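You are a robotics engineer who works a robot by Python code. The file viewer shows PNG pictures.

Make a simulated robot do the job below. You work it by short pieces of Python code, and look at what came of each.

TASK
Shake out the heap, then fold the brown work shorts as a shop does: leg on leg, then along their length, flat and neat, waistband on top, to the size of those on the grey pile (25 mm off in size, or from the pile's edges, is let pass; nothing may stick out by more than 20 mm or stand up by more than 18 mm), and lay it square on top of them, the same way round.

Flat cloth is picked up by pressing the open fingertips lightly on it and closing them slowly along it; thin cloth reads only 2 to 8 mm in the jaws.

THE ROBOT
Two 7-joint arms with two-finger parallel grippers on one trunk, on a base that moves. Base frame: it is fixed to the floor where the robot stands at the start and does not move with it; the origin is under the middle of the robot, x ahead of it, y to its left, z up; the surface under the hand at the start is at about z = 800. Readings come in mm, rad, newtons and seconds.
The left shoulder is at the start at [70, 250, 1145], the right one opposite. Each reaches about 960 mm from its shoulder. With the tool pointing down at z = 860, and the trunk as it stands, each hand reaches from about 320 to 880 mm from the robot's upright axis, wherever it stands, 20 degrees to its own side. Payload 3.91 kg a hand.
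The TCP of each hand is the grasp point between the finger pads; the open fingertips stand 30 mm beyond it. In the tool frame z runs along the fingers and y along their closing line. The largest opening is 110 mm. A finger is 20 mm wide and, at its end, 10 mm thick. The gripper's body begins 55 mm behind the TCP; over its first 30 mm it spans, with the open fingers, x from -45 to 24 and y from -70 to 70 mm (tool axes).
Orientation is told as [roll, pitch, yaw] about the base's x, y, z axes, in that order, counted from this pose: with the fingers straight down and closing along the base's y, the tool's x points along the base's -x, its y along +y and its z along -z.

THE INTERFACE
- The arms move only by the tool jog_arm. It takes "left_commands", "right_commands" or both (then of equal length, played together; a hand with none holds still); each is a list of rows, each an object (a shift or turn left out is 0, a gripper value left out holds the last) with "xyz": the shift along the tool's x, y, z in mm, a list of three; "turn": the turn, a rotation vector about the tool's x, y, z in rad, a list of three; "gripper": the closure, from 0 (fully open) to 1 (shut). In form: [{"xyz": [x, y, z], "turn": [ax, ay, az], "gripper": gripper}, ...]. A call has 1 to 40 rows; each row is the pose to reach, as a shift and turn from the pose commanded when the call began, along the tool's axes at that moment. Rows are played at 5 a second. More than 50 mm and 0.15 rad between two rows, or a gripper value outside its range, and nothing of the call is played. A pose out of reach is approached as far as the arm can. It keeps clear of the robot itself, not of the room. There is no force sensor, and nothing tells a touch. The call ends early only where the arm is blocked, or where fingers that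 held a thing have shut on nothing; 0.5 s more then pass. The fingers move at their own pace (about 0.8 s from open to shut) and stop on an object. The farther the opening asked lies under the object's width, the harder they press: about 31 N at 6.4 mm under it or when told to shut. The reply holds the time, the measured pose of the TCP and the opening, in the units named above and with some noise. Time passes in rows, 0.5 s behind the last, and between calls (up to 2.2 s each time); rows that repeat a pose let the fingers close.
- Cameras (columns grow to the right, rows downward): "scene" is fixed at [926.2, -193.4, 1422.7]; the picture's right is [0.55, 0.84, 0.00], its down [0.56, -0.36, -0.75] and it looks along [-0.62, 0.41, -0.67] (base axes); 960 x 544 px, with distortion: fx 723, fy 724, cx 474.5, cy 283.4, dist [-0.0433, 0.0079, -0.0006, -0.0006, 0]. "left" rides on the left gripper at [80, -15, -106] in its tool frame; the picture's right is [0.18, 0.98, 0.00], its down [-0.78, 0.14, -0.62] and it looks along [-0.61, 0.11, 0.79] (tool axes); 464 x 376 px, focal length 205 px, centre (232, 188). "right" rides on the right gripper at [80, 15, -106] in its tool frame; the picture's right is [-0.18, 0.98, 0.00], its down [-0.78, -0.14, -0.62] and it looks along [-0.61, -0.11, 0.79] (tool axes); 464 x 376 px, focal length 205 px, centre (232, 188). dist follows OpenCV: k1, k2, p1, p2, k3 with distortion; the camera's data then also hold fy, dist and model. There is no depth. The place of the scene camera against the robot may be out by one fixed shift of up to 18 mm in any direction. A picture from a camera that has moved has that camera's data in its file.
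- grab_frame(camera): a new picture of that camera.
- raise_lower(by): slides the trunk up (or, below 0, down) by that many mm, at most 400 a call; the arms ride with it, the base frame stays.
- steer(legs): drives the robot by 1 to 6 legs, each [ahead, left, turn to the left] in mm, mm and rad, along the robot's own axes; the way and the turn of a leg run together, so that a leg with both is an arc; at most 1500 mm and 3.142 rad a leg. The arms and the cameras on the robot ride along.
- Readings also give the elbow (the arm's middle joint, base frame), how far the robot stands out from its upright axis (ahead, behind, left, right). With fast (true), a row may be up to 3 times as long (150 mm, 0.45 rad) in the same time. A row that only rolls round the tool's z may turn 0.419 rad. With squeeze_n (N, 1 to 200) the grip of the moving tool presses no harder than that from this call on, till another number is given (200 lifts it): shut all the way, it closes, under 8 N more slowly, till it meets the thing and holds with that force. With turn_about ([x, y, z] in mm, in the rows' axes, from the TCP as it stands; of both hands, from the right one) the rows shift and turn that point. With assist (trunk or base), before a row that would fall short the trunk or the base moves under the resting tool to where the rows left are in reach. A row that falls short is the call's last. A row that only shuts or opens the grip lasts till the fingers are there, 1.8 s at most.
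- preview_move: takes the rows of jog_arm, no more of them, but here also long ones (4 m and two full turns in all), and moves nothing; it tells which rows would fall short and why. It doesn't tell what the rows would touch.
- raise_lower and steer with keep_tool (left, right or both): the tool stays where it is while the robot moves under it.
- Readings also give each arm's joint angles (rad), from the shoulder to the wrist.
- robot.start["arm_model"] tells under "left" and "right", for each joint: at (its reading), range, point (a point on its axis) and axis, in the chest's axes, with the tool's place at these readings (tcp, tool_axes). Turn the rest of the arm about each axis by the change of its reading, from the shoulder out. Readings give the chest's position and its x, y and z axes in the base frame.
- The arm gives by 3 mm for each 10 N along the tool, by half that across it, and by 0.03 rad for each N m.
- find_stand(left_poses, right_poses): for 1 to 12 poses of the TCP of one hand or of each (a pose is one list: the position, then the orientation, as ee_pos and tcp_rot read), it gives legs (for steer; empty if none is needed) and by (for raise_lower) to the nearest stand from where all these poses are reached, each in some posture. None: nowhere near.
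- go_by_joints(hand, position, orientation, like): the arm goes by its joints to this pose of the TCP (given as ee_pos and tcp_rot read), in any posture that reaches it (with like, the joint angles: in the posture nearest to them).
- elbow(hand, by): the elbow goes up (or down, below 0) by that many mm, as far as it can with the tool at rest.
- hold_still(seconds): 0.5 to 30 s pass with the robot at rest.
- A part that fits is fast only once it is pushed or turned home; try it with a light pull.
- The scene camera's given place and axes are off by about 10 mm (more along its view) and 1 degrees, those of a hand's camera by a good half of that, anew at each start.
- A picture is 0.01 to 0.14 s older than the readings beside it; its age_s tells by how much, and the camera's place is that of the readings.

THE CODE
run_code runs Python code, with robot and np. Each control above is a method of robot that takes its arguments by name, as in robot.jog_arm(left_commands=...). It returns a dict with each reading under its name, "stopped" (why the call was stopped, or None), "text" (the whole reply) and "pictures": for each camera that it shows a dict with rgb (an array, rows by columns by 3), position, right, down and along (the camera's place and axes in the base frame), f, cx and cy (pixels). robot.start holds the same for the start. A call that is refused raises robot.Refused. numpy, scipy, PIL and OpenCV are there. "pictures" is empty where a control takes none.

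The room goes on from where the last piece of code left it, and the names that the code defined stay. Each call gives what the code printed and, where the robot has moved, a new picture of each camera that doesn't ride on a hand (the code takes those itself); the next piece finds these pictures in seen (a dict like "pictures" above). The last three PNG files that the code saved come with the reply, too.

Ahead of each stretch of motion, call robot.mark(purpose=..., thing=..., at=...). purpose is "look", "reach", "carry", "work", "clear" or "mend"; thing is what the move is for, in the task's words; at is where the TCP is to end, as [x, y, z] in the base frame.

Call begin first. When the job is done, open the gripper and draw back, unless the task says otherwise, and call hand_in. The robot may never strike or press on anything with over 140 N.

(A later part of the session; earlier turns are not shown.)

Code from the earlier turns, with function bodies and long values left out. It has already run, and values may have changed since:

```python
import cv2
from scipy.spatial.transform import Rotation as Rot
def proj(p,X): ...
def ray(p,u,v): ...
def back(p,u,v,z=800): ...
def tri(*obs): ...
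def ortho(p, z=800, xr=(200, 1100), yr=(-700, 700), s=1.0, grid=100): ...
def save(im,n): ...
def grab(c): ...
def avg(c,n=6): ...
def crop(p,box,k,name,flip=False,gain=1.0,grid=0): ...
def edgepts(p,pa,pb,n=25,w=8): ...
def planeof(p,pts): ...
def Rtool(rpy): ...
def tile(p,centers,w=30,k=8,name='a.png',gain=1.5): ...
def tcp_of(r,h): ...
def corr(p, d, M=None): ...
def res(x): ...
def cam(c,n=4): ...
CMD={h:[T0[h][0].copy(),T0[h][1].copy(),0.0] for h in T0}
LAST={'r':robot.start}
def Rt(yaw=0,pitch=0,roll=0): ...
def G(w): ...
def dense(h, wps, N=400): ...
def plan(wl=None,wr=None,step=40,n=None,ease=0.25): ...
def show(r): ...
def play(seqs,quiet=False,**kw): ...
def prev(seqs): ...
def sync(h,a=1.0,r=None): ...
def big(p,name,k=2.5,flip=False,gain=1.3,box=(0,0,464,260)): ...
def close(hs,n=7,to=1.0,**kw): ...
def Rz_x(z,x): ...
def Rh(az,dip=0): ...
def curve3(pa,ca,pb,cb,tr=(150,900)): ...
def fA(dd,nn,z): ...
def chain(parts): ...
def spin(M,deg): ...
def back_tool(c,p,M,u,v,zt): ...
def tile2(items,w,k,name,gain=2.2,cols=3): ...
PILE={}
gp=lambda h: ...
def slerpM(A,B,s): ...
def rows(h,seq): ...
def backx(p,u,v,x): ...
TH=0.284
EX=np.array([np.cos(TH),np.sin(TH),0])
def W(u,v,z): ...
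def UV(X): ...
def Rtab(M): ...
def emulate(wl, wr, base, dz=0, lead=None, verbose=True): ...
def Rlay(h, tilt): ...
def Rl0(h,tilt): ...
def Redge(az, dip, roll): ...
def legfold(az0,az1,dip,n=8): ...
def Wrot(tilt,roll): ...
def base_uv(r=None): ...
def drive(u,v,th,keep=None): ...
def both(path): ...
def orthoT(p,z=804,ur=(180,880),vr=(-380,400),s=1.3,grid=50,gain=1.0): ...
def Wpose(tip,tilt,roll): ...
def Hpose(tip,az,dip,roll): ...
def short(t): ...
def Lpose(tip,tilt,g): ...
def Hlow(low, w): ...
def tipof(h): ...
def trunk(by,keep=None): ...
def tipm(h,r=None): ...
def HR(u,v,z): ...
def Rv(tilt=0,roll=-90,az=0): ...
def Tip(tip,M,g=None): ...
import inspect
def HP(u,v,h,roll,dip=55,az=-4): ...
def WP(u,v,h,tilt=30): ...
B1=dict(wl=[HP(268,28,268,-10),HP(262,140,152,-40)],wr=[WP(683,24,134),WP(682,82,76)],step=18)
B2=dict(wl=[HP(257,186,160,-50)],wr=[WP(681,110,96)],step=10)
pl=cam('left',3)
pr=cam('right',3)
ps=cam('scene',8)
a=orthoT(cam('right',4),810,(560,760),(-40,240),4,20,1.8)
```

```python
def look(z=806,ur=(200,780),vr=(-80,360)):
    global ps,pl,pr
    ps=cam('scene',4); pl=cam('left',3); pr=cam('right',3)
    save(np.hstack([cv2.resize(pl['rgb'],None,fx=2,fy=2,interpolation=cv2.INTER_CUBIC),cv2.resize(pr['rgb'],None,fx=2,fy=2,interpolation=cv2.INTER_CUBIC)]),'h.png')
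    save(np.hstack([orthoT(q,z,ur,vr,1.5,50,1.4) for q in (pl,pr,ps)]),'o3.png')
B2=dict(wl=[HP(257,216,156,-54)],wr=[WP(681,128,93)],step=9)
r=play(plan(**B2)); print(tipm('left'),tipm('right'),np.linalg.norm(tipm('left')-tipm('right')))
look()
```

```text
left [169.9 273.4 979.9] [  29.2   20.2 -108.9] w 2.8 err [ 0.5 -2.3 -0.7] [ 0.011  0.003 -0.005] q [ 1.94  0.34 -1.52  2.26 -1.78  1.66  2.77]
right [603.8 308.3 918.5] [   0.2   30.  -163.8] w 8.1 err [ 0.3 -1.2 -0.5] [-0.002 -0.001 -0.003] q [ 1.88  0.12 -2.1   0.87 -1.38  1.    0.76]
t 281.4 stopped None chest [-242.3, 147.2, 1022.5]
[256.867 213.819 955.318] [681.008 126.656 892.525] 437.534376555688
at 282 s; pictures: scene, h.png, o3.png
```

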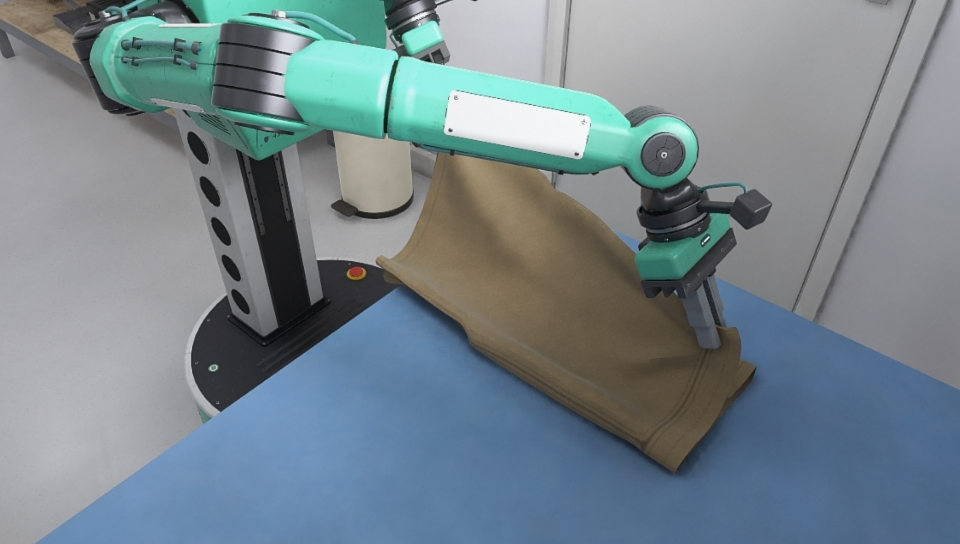

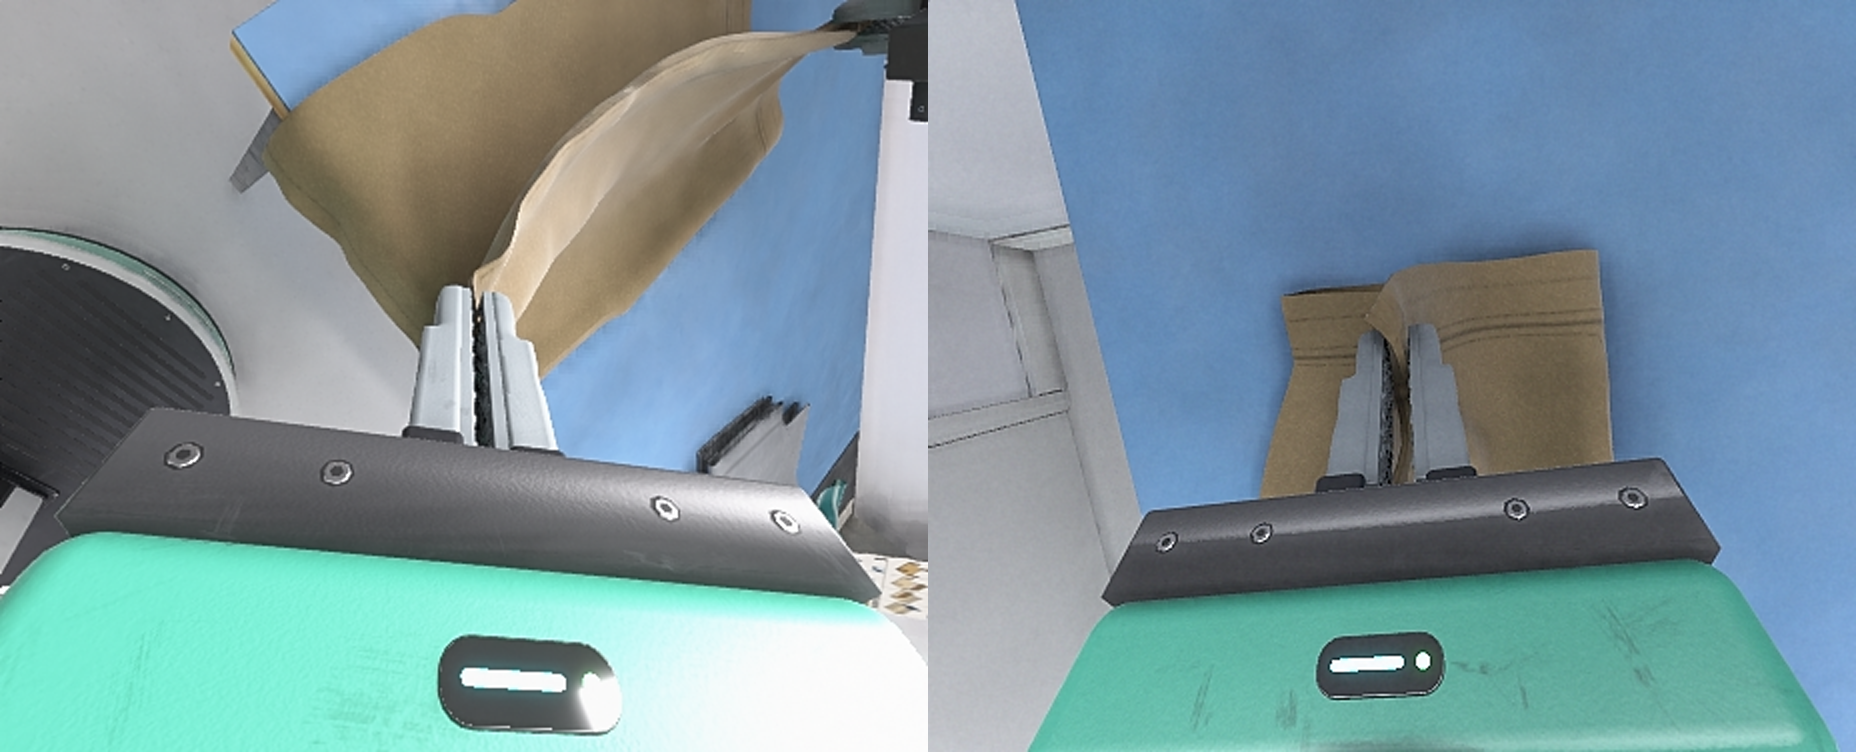

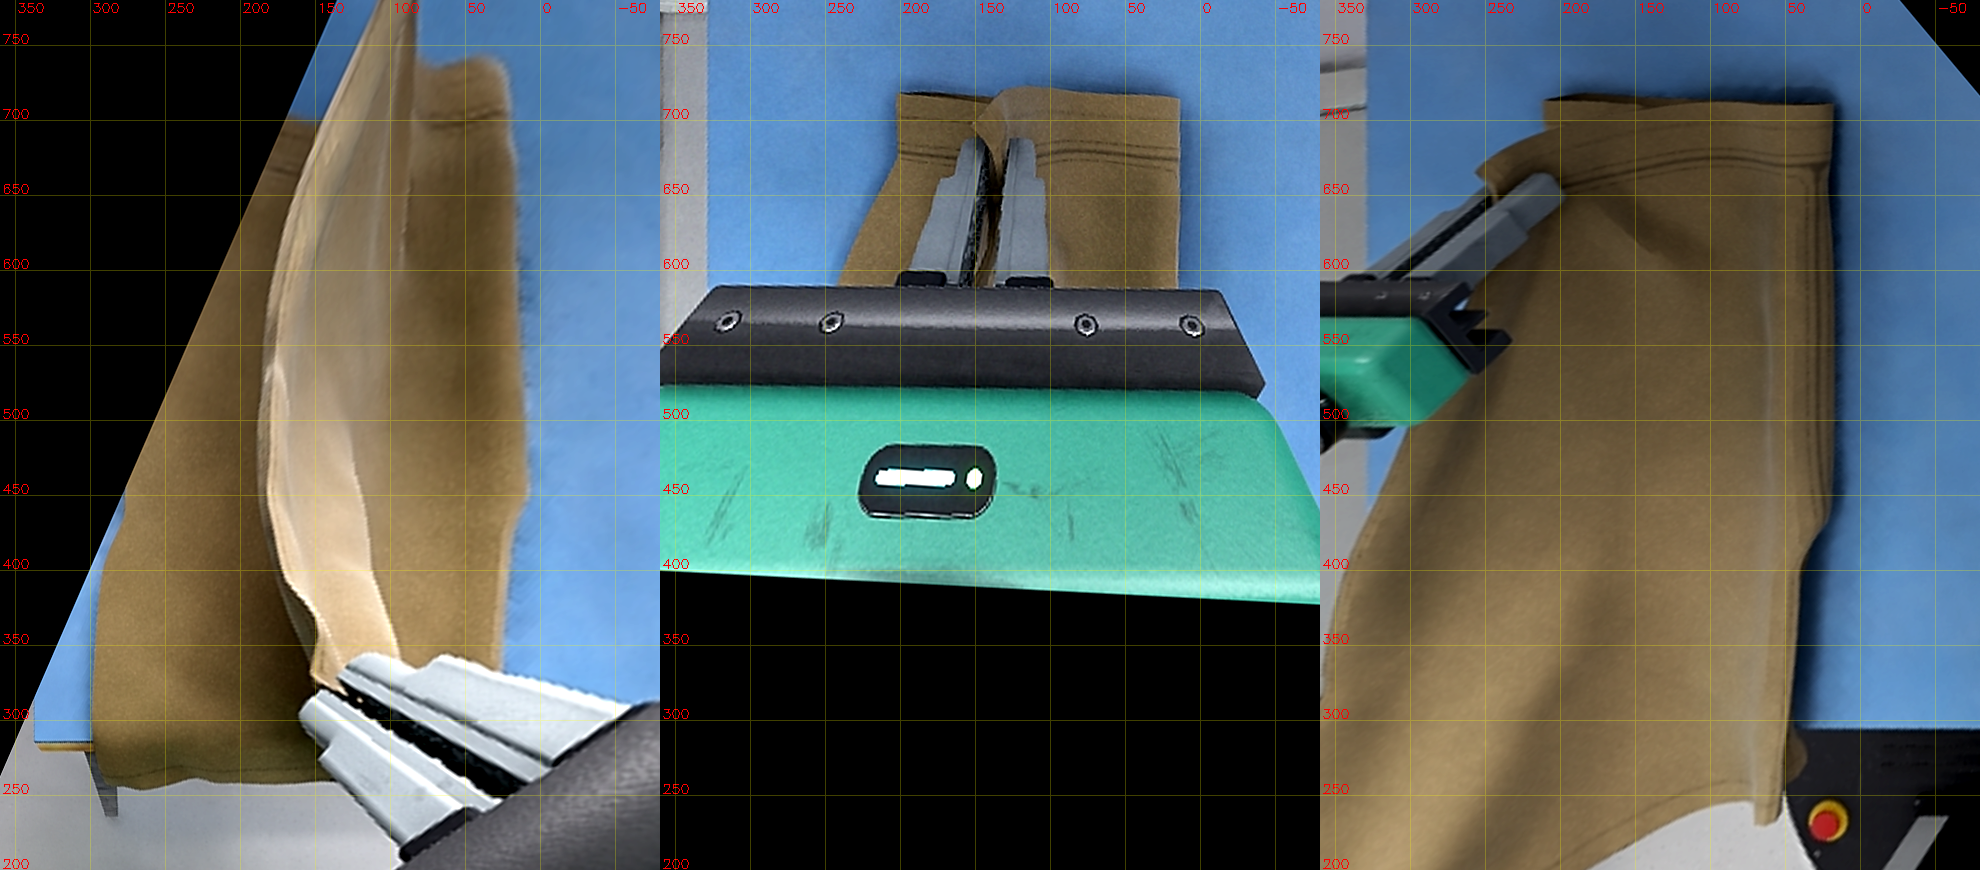

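```python
B3=dict(wl=[HP(257,256,82,-64),HP(257,286,24,-72)],wr=[WP(681,142,54),WP(681,157,20)],step=14)
s=plan(**B3); prev(s)
r=play(s); print(tipm('left'),tipm('right'),np.linalg.norm(tipm('left')-tipm('right')))
look(810)
```

```text
every row is in reach
left [149.3 341.6 848.6] [ 33.4  10.4 -92.8] w 2.8 err [-0.5 -1.3  0. ] [ 0.004  0.004 -0.002] q [ 1.49  0.55 -1.56  2.44 -2.24  1.74  3.01]
right [595.7 336.8 845.9] [   0.2   30.1 -163.8] w 8.1 err [ 0.4 -0.5 -0.1] [-0.003 -0.003 -0.003] q [ 1.79  0.05 -2.17  0.84 -1.4   0.91  0.82]
t 285.2 stopped None chest [-242.6, 147.7, 1023.7]
[256.125 284.965 823.969] [681.27  156.254 819.956] 444.21959217388365
at 292 s; pictures: scene, h.png, o3.png
```

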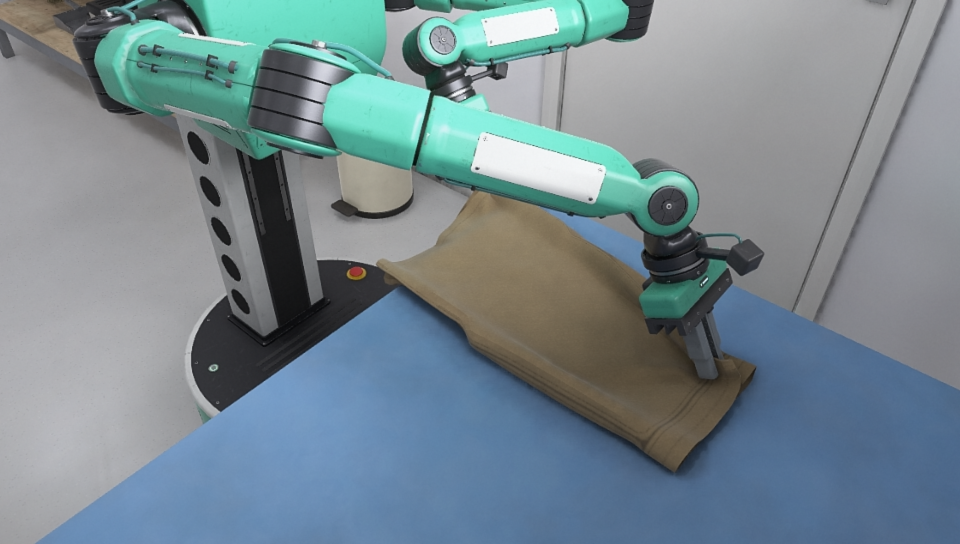

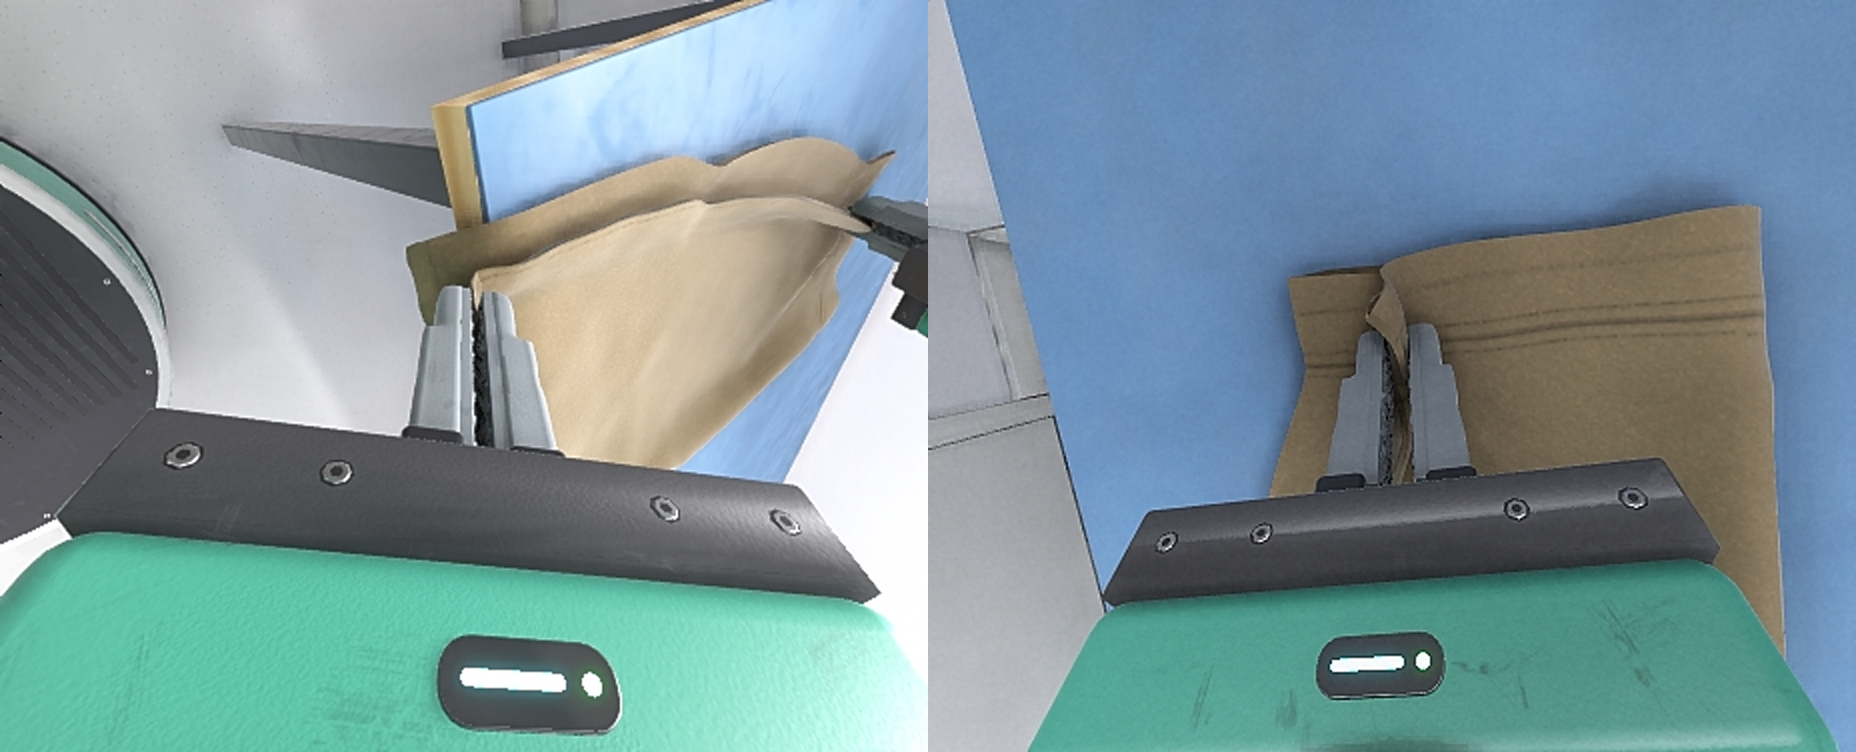

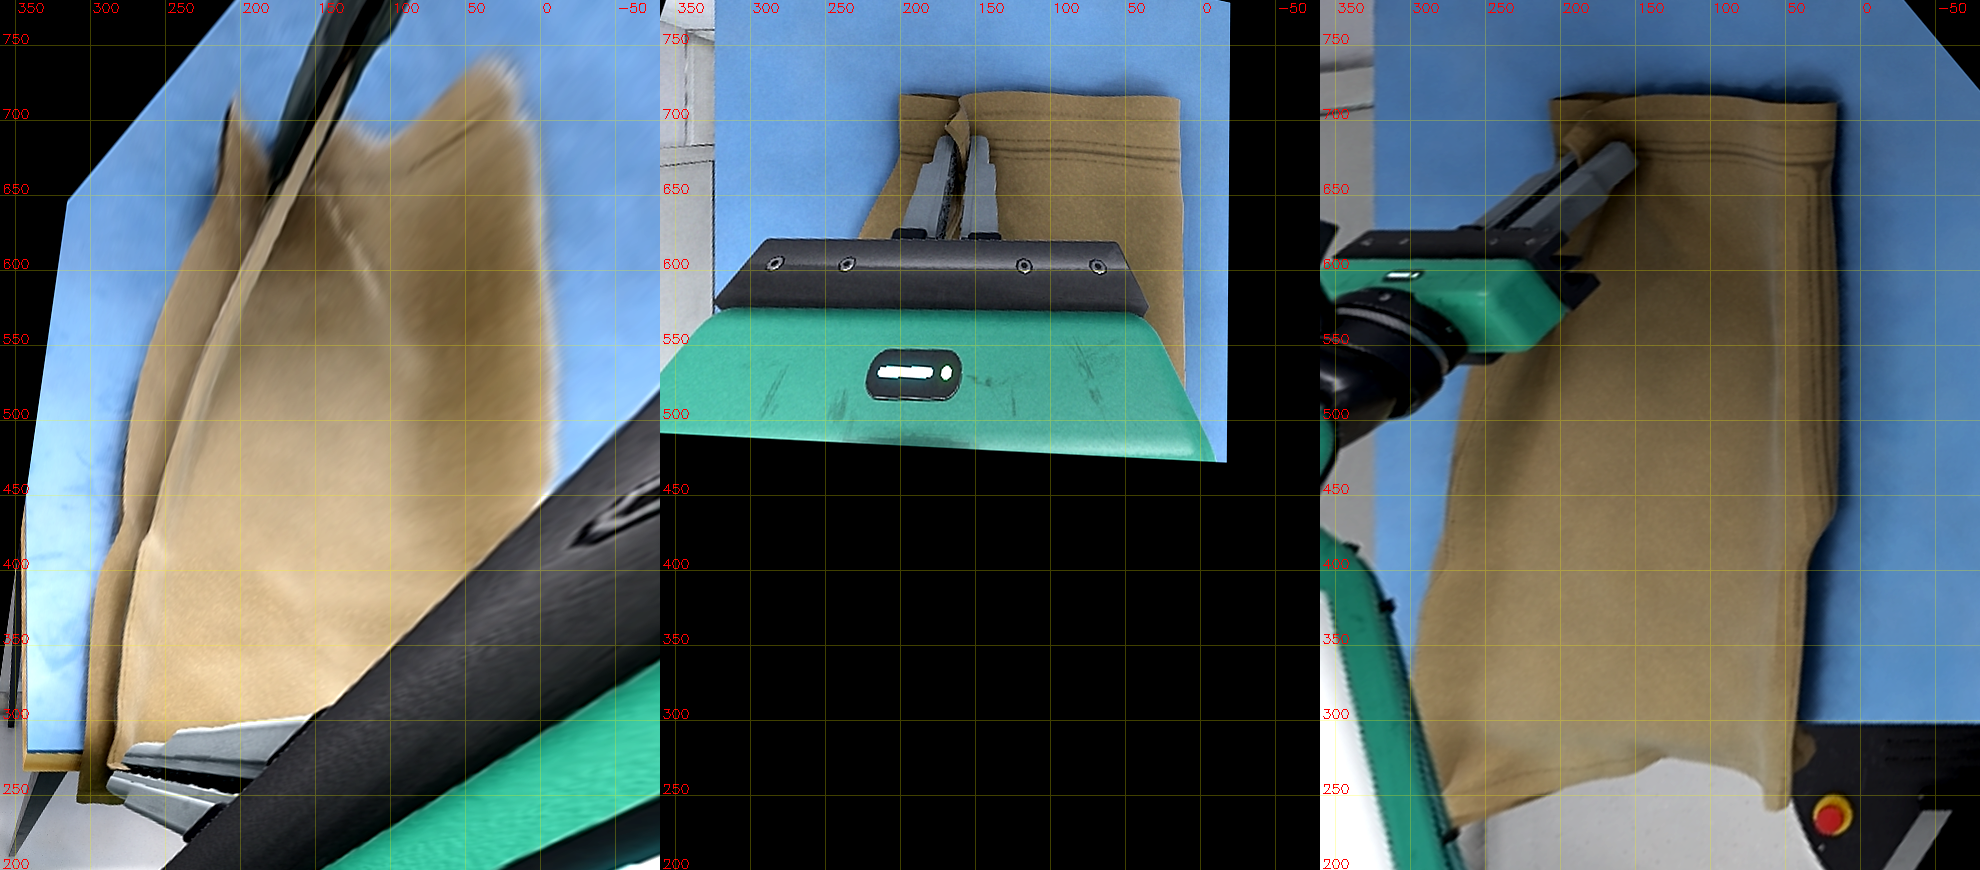

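```python
ps=cam('scene',8)
crop(ps,(600,340,780,490),7,'c.png',gain=1.8,grid=10)
crop(ps,(360,180,540,360),6,'c2.png',gain=1.8,grid=10)
print(PILE)
```

```text
{'wb_near': array([ 553.679, -171.773,  830.389]), 'wb_far': array([ 746.568, -174.527,  820.679]), 'wb_seam_far': array([ 752.651, -213.614,  820.098]), 'hem_out': array([ 851.078, -243.495,  814.548]), 'hem_out2': array([ 866.915, -254.07 ,  814.257]), 'fold_far': array([ 841.634, -436.84 ,  823.74 ])}
at 298 s; pictures: c.png, c2.png
```

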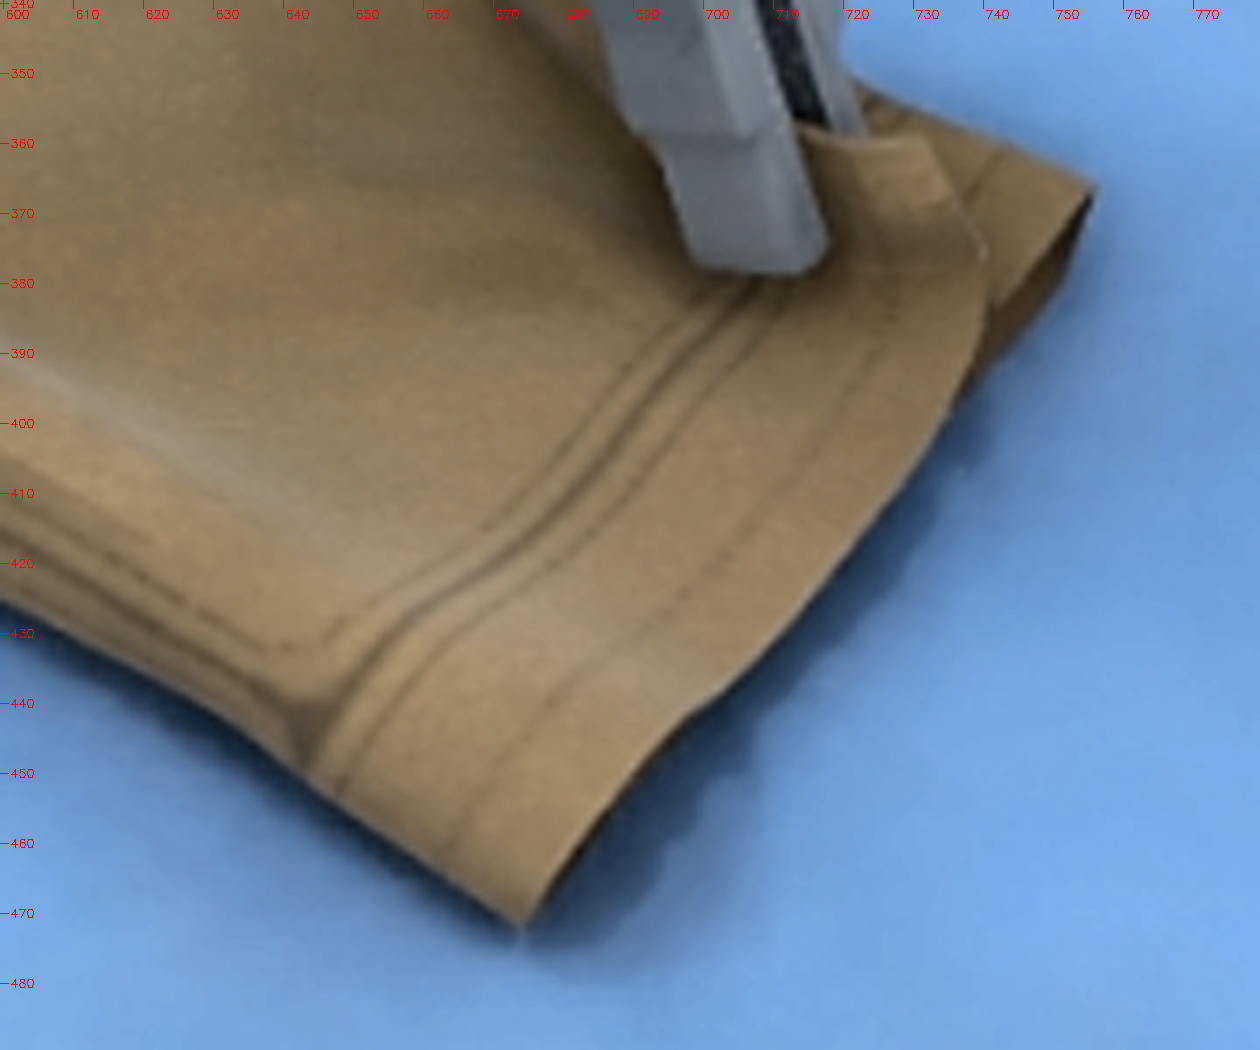

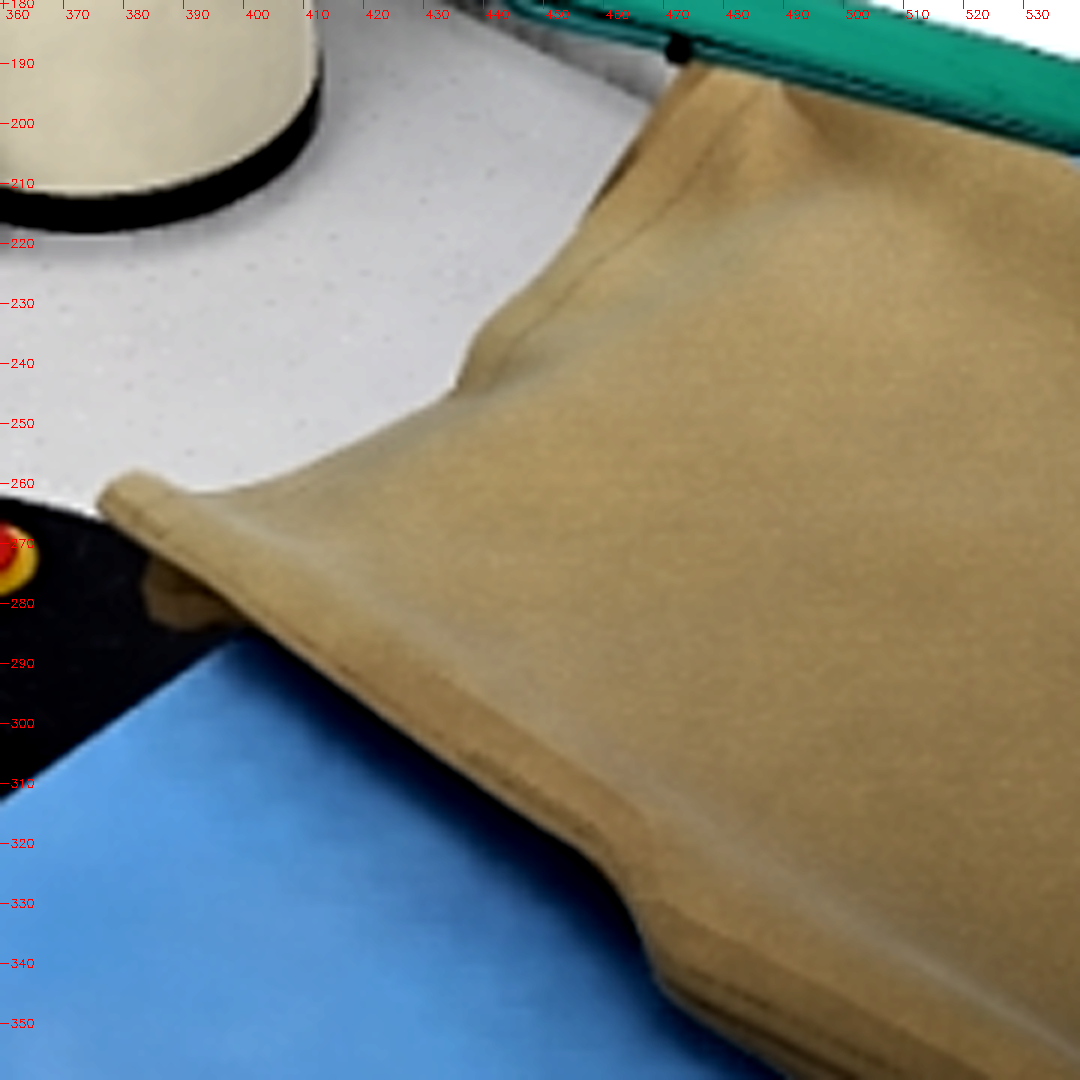

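```python
pr=cam('right',6)
crop(pr,(170,90,430,200),6,'c.png',gain=1.8,grid=10)
cb=[((X-928)/2-.25,Y/2-.25) for X,Y in [(1448,341),(1520,335),(1560,329),(1600,323),(1640,319),(1680,317),(1720,315),(1750,313),(1765,312)]]
X=curve3(ps,[(643.5,441),(652,432),(660,425),(670,420),(680,412),(688,400),(696,390),(705,382)],pr,cb,tr=(600,900))
print(np.array([UV(x) for x in X]).round(0))
```

```text
(643.5, 441) [638. 208. 821.] 5.0
(652, 432) [639. 217. 831.] 1.8
(660, 425) [638. 229. 833.] 0.0
(670, 420) [634. 250. 821.] 0.0
(680, 412) [627. 275. 810.] 0.0
(688, 400) [623. 289. 818.] 0.0
(696, 390) [620. 304. 821.] 0.0
(705, 382) [616. 323. 819.] 0.7
[[671.  21. 821.]
 [674.  29. 831.]
 [677.  41. 833.]
 [679.  63. 821.]
 [679.  89. 810.]
 [679. 103. 818.]
 [680. 119. 821.]
 [682. 138. 819.]]
at 304 s; pictures: c.png
```

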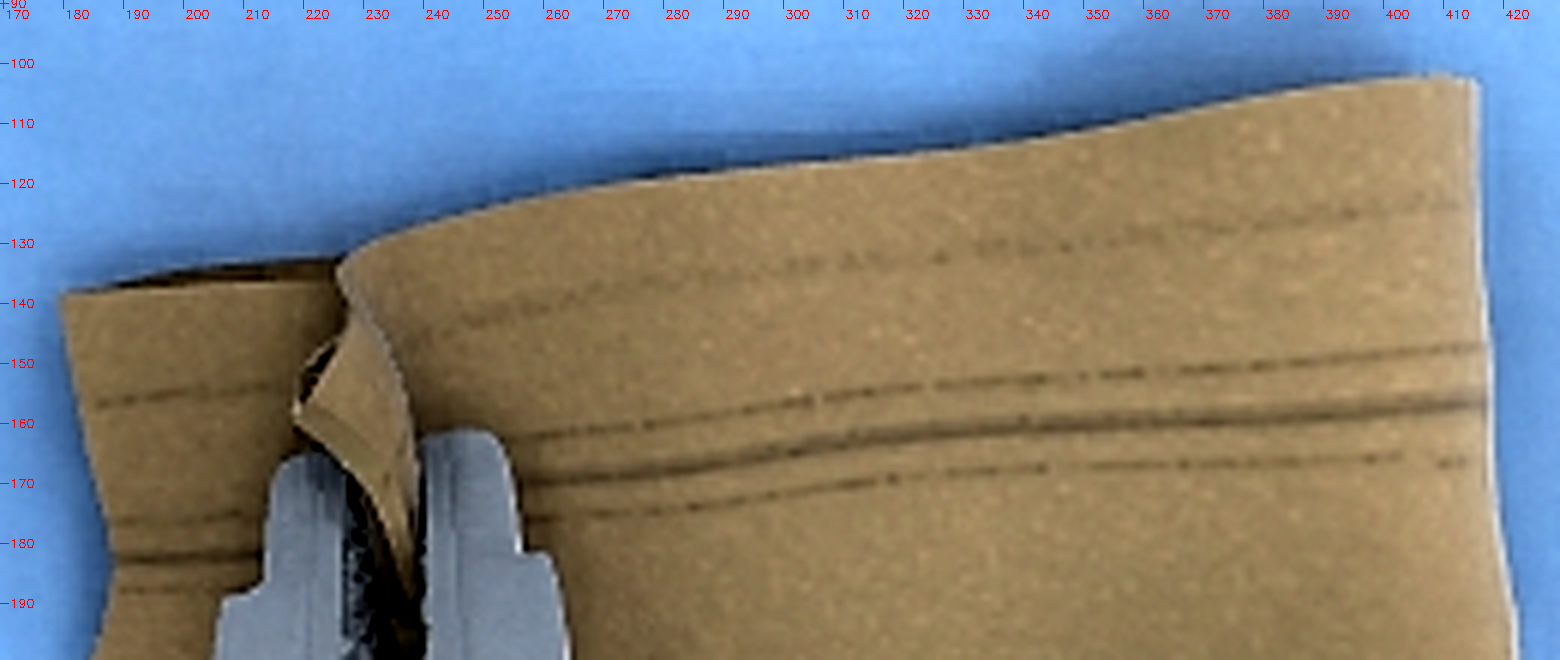

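```python
def RA(h,dip,lean=0,roll=None,az=0):
    # closing along u; lean>0: body leans outward (left: +v, right: -v)
    sg=1 if h=='left' else -1
    roll=(-90*sg) if roll is None else roll
    M=Redge(az,dip,roll)
    return Rot.from_rotvec(-sg*np.radians(lean)*EX).as_matrix()@M
print(UV(-RA('left',90,15)[:,2]), UV(RA('left',90,15)[:,0]))
def rel(h,base,dz=0):
    # pose that the hand would have after riding with the base to `base`, lifted 100
    b=LAST['r']['robot x, y, heading']; Rb=Rot.from_euler('z',b[2]).as_matrix(); pb=np.array([b[0],b[1],0])
    Rn=Rot.from_euler('z',TH+np.radians(base[2])).as_matrix(); pn=W(base[0],base[1],0)
    return (Rn@Rb.T@(CMD[h][0]+[0,0,100]-pb)+pn+[0,0,dz],Rn@Rb.T@CMD[h][1],1.0)
def pathA(h,v,lean,roll):
    return [Tip((690,v,880),RA(h,95,lean,roll)),Tip((703,v,803),RA(h,100,lean,roll)),Tip((760,v,1000),RA(h,80,lean,roll)),Tip((640,v,1020),RA(h,78,lean,roll)),Tip((410,v,825),RA(h,75,lean,roll))]
for base in [(-10,110,0),(-40,110,0)]:
  for dz in (0,120):
    for lean in (0,12):
      for rl,rr in [(-90,90),(-90,-90),(90,90)]:
        t=emulate([rel('left',base,dz)]+pathA('left',180,lean,rl),[rel('right',base,dz)]+pathA('right',45,lean,rr),base,dz)
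        print(base,dz,lean,rl,rr,short(t)[:260])
```

```text
[-0.     0.259  0.966] [ 0.     0.966 -0.259]
(-10, 110, 0) 0 0 -90 90 left hand would fall short: row 6 (row 6: joint 6, 7 at its end (1 is at the shoulder); short by 118.0 mm and 0.017 rad; another posture of the arm re | right hand would fall short: row 6 (row 6: joint 3, 7 at its end (1 is at the shoulder); short by 22.0 mm a
(-10, 110, 0) 0 0 -90 -90 left hand would fall short: row 2, 3, 4, 6 (row 2: the arm would meet the other arm; short by 7.0 mm and 0.017 rad; another posture of the arm reaches | right hand would fall short: row 4 (row 4: the arm would meet the other arm; short by 176.0 mm and 0.332 ra
(-10, 110, 0) 0 0 90 90 left hand would fall short: row 2, 4, 5, 6 (row 2: the arm would meet the other arm; short by 39.0 mm and 0.419 rad; another posture of the arm reache | right hand would fall short: row 3, 4, 6 (row 3: the arm would meet the other arm; short by 73.0 mm and 0.0
(-10, 110, 0) 0 12 -90 90 left hand would fall short: row 6 (row 6: joint 6, 7 at its end (1 is at the shoulder); short by 66.0 mm and 0.0 rad; another posture of the arm reach | right hand would fall short: row 6 (row 6: joint 3, 7 at its end (1 is at the shoulder); short by 53.0 mm a
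(-10, 110, 0) 0 12 -90 -90 left hand would fall short: row 6 (row 6: joint 6, 7 at its end (1 is at the shoulder); short by 66.0 mm and 0.0 rad; another posture of the arm reach
(-10, 110, 0) 0 12 90 90 right hand would fall short: row 6 (row 6: joint 3, 7 at its end (1 is at the shoulder); short by 53.0 mm and 0.0 rad; another posture of the arm reac
(-10, 110, 0) 120 0 -90 90 OK
(-10, 110, 0) 120 0 -90 -90 left hand would fall short: row 2, 3, 6 (row 2: the arm would meet the other arm; short by 4.0 mm and 0.017 rad; another posture of the arm reaches th | right hand would fall short: row 4, 5 (row 4: the arm would meet the other arm; short by 176.0 mm and 0.332
(-10, 110, 0) 120 0 90 90 left hand would fall short: row 2 (row 2: the arm would meet the other arm; short by 47.0 mm and 0.419 rad; another posture of the arm reaches the las | right hand would fall short: row 2, 6 (row 2: the arm would meet the other arm; short by 29.0 mm and 0.209 
(-10, 110, 0) 120 12 -90 90 OK
(-10, 110, 0) 120 12 -90 -90 OK
(-10, 110, 0) 120 12 90 90 OK
(-40, 110, 0) 0 0 -90 90 left hand would fall short: row 6 (row 6: joint 6, 7 at its end (1 is at the shoulder); short by 66.0 mm and 0.0 rad; another posture of the arm reach | right hand would fall short: row 6 (row 6: joint 3, 7 at its end (1 is at the shoulder); short by 20.0 mm a
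(-40, 110, 0) 0 0 -90 -90 left hand would fall short: row 2, 3, 4, 6 (row 2: the arm would meet the other arm; short by 8.0 mm and 0.017 rad; another posture of the arm reaches | right hand would fall short: row 4 (row 4: the arm would meet the other arm; short by 176.0 mm and 0.332 ra
(-40, 110, 0) 0 0 90 90 left hand would fall short: row 2, 3, 4 (row 2: the arm would meet the other arm; short by 43.0 mm and 0.401 rad; another posture of the arm reaches t | right hand would fall short: row 4, 6 (row 4: the arm would meet the other arm; short by 186.0 mm and 0.349
(-40, 110, 0) 0 12 -90 90 OK
(-40, 110, 0) 0 12 -90 -90 OK
(-40, 110, 0) 0 12 90 90 OK
(-40, 110, 0) 120 0 -90 90 OK
(-40, 110, 0) 120 0 -90 -90 left hand would fall short: row 2, 3, 6 (row 2: the arm would meet the other arm; short by 5.0 mm and 0.017 rad; another posture of the arm reaches th | right hand would fall short: row 4, 5 (row 4: the arm would meet the other arm; short by 176.0 mm and 0.332
(-40, 110, 0) 120 0 90 90 left hand would fall short: row 2, 3, 4 (row 2: the arm would meet the other arm; short by 52.0 mm and 0.436 rad; another posture of the arm reaches t | right hand would fall short: row 4, 6 (row 4: the arm would meet the other arm; short by 192.0 mm and 0.367
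(-40, 110, 0) 120 12 -90 90 OK
(-40, 110, 0) 120 12 -90 -90 OK
(-40, 110, 0) 120 12 90 90 OK
at 317 s; pictures: scene
```

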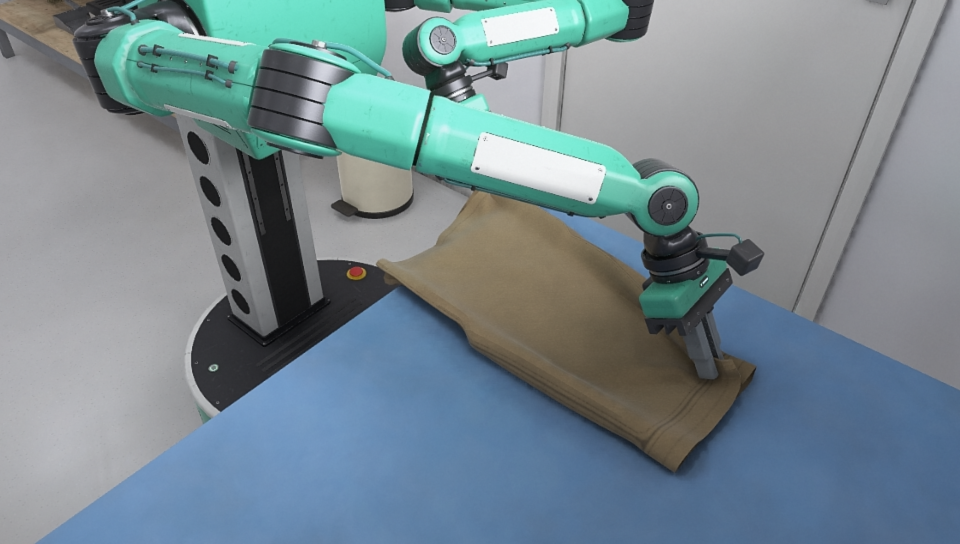

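```python
robot.mark(purpose="clear",thing="brown work shorts",at=[float(x) for x in WP(670,172,110)[0]])
Ml=CMD['left'][1]; Mr=CMD['right'][1]
g0=1.0
sl=[Tip((257,286,824),Ml,G(w)) for w in (8,16,22)]
sr=[Tip((681,157+d,820+e),Mr,G(w)) for w,d,e in ((20,4,0),(38,9,1),(56,14,3))]
play({'left':sl,'right':sr},quiet=True)
s=plan(wl=[Tip((238,288,838),Ml,G(26)),Tip((225,280,920),Redge(-4,62,-72),G(50))],wr=[Tip((678,172,850),Mr,G(62)),Tip((660,160,920),Mr,G(62))],step=25)
r=play(s); look(808)
```

```text
left [124.3 327.7 946.7] [ 26.4   8.5 -94.1] w 49.7 err [ 0.5 -1.1  0.2] [ 0.003  0.007 -0.005] q [ 1.61  0.48 -1.27  2.41 -1.79  1.88  3.01]
right [574.2 333.2 945.4] [  -0.1   30.2 -164. ] w 62.1 err [-0.1 -1.1 -0.6] [ 0.003 -0.003 -0.003] q [ 1.94  0.1  -2.12  0.94 -1.35  1.02  0.83]
t 320.9 stopped None chest [-242.5, 147.7, 1022.4]
at 322 s; pictures: scene, h.png, o3.png
```

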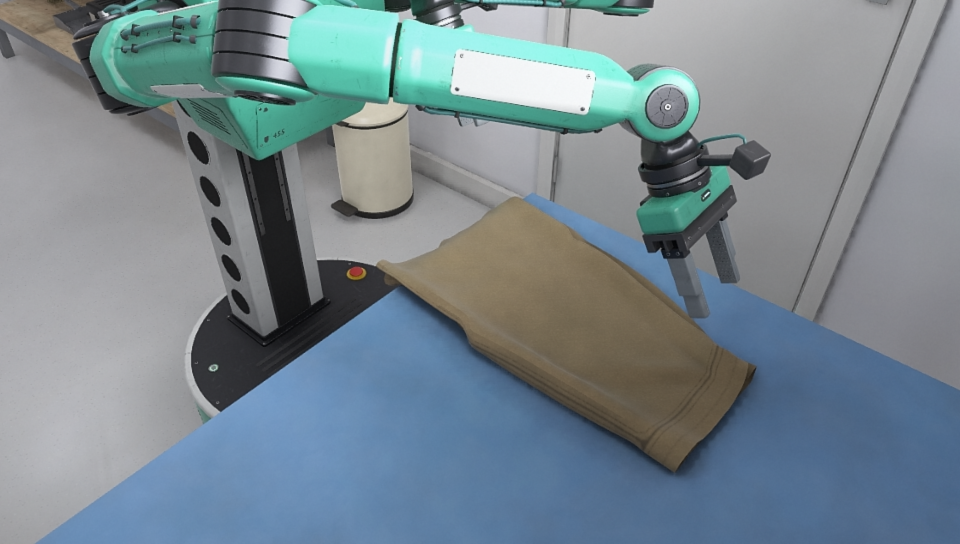

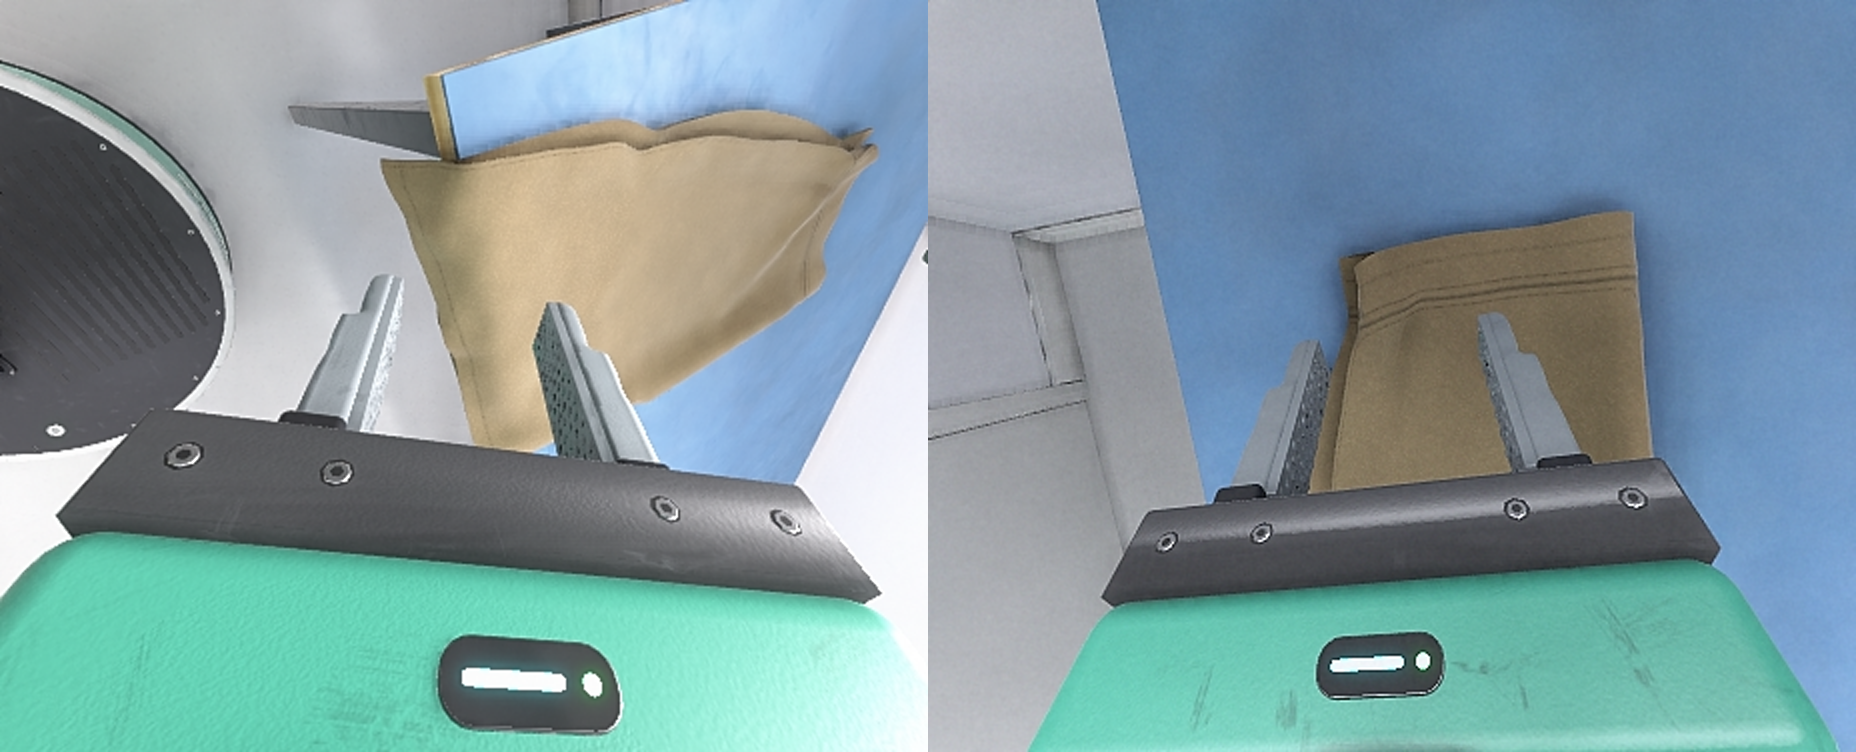

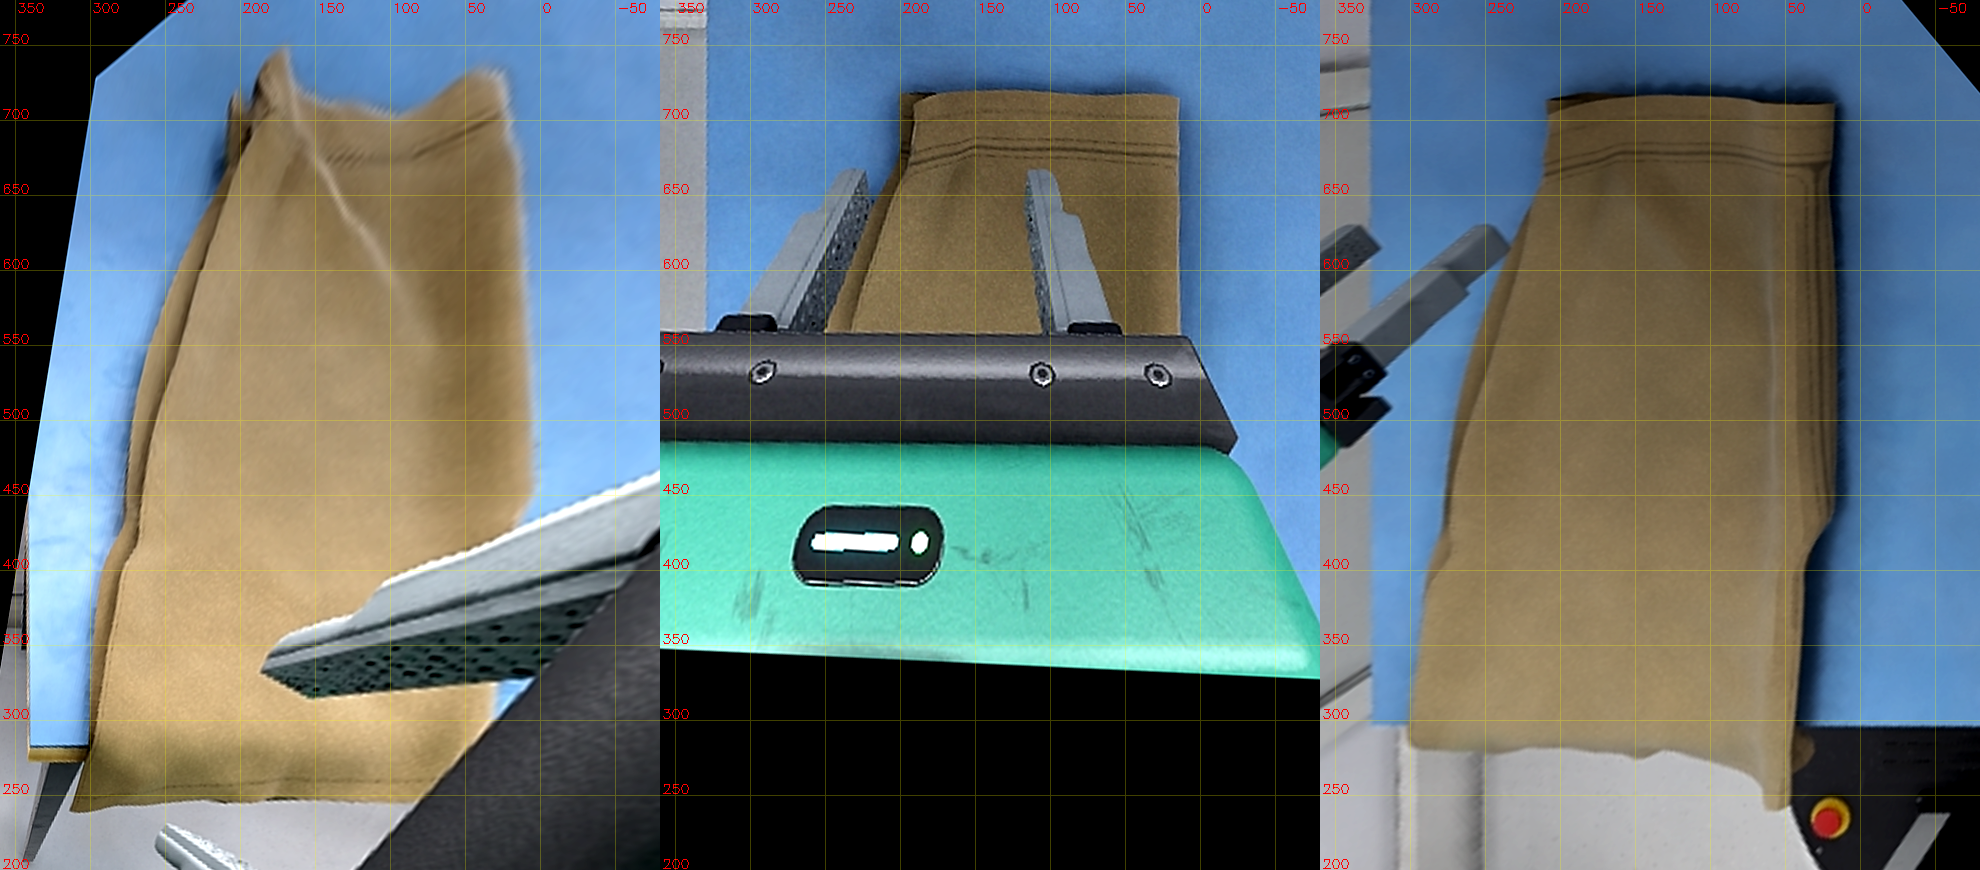

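```python
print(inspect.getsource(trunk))
robot.mark(purpose="reach",thing="waistband of the brown work shorts",at=[float(x) for x in Tip((702,178,803),RA('left',100,0))[0]])
trunk(100); drive(-40,110,0)
print(tipof('left'),tipof('right'))
s=plan(wl=[Tip((560,200,960),RA('left',85,4,-84),G(60)),Tip((700,178,868),RA('left',99,0),G(64))],wr=[Tip((740,30,960),RA('right',80,4,50),G(62)),Tip((700,44,868),RA('right',99,0),G(64))],step=36)
rp=prev(s)
```

```text
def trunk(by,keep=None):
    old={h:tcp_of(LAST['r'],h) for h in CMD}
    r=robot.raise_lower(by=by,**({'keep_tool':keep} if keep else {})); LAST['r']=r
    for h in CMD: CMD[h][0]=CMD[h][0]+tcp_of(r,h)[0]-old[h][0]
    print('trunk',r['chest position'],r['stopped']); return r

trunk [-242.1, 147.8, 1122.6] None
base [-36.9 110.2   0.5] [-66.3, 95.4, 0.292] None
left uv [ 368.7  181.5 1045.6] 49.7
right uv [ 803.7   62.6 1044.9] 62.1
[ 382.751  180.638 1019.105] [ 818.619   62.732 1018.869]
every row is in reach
at 326 s; pictures: scene
```

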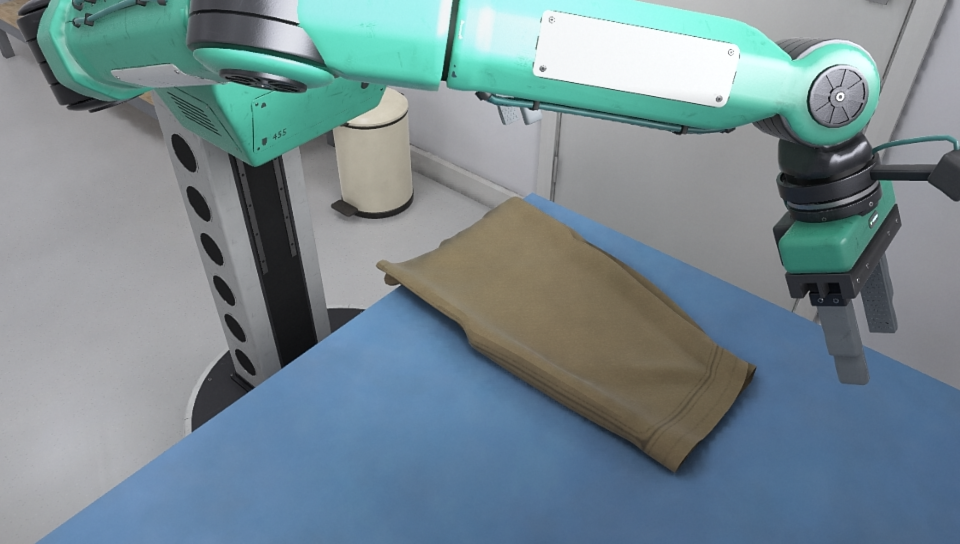

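```python
r=play(s); look(810)
```

```text
left [626.  365.3 896.5] [ -9.5   0.4 -73.9] w 64.7 err [-0.6 -3.  -1.1] [ 0.004  0.011 -0.002] q [ 1.47  0.12 -1.43  0.81 -1.64  1.72  2.25]
right [664.  238.7 896.9] [  8.6  -0.2 106.3] w 62.1 err [-0.1 -1.  -0.7] [ 0.005 -0.006  0.   ] q [ 1.75  0.08 -2.16  0.85 -0.95  1.4   2.19]
t 330.4 stopped None chest [-61.1, 93.7, 1121.9]
at 330 s; pictures: scene, h.png, o3.png
```

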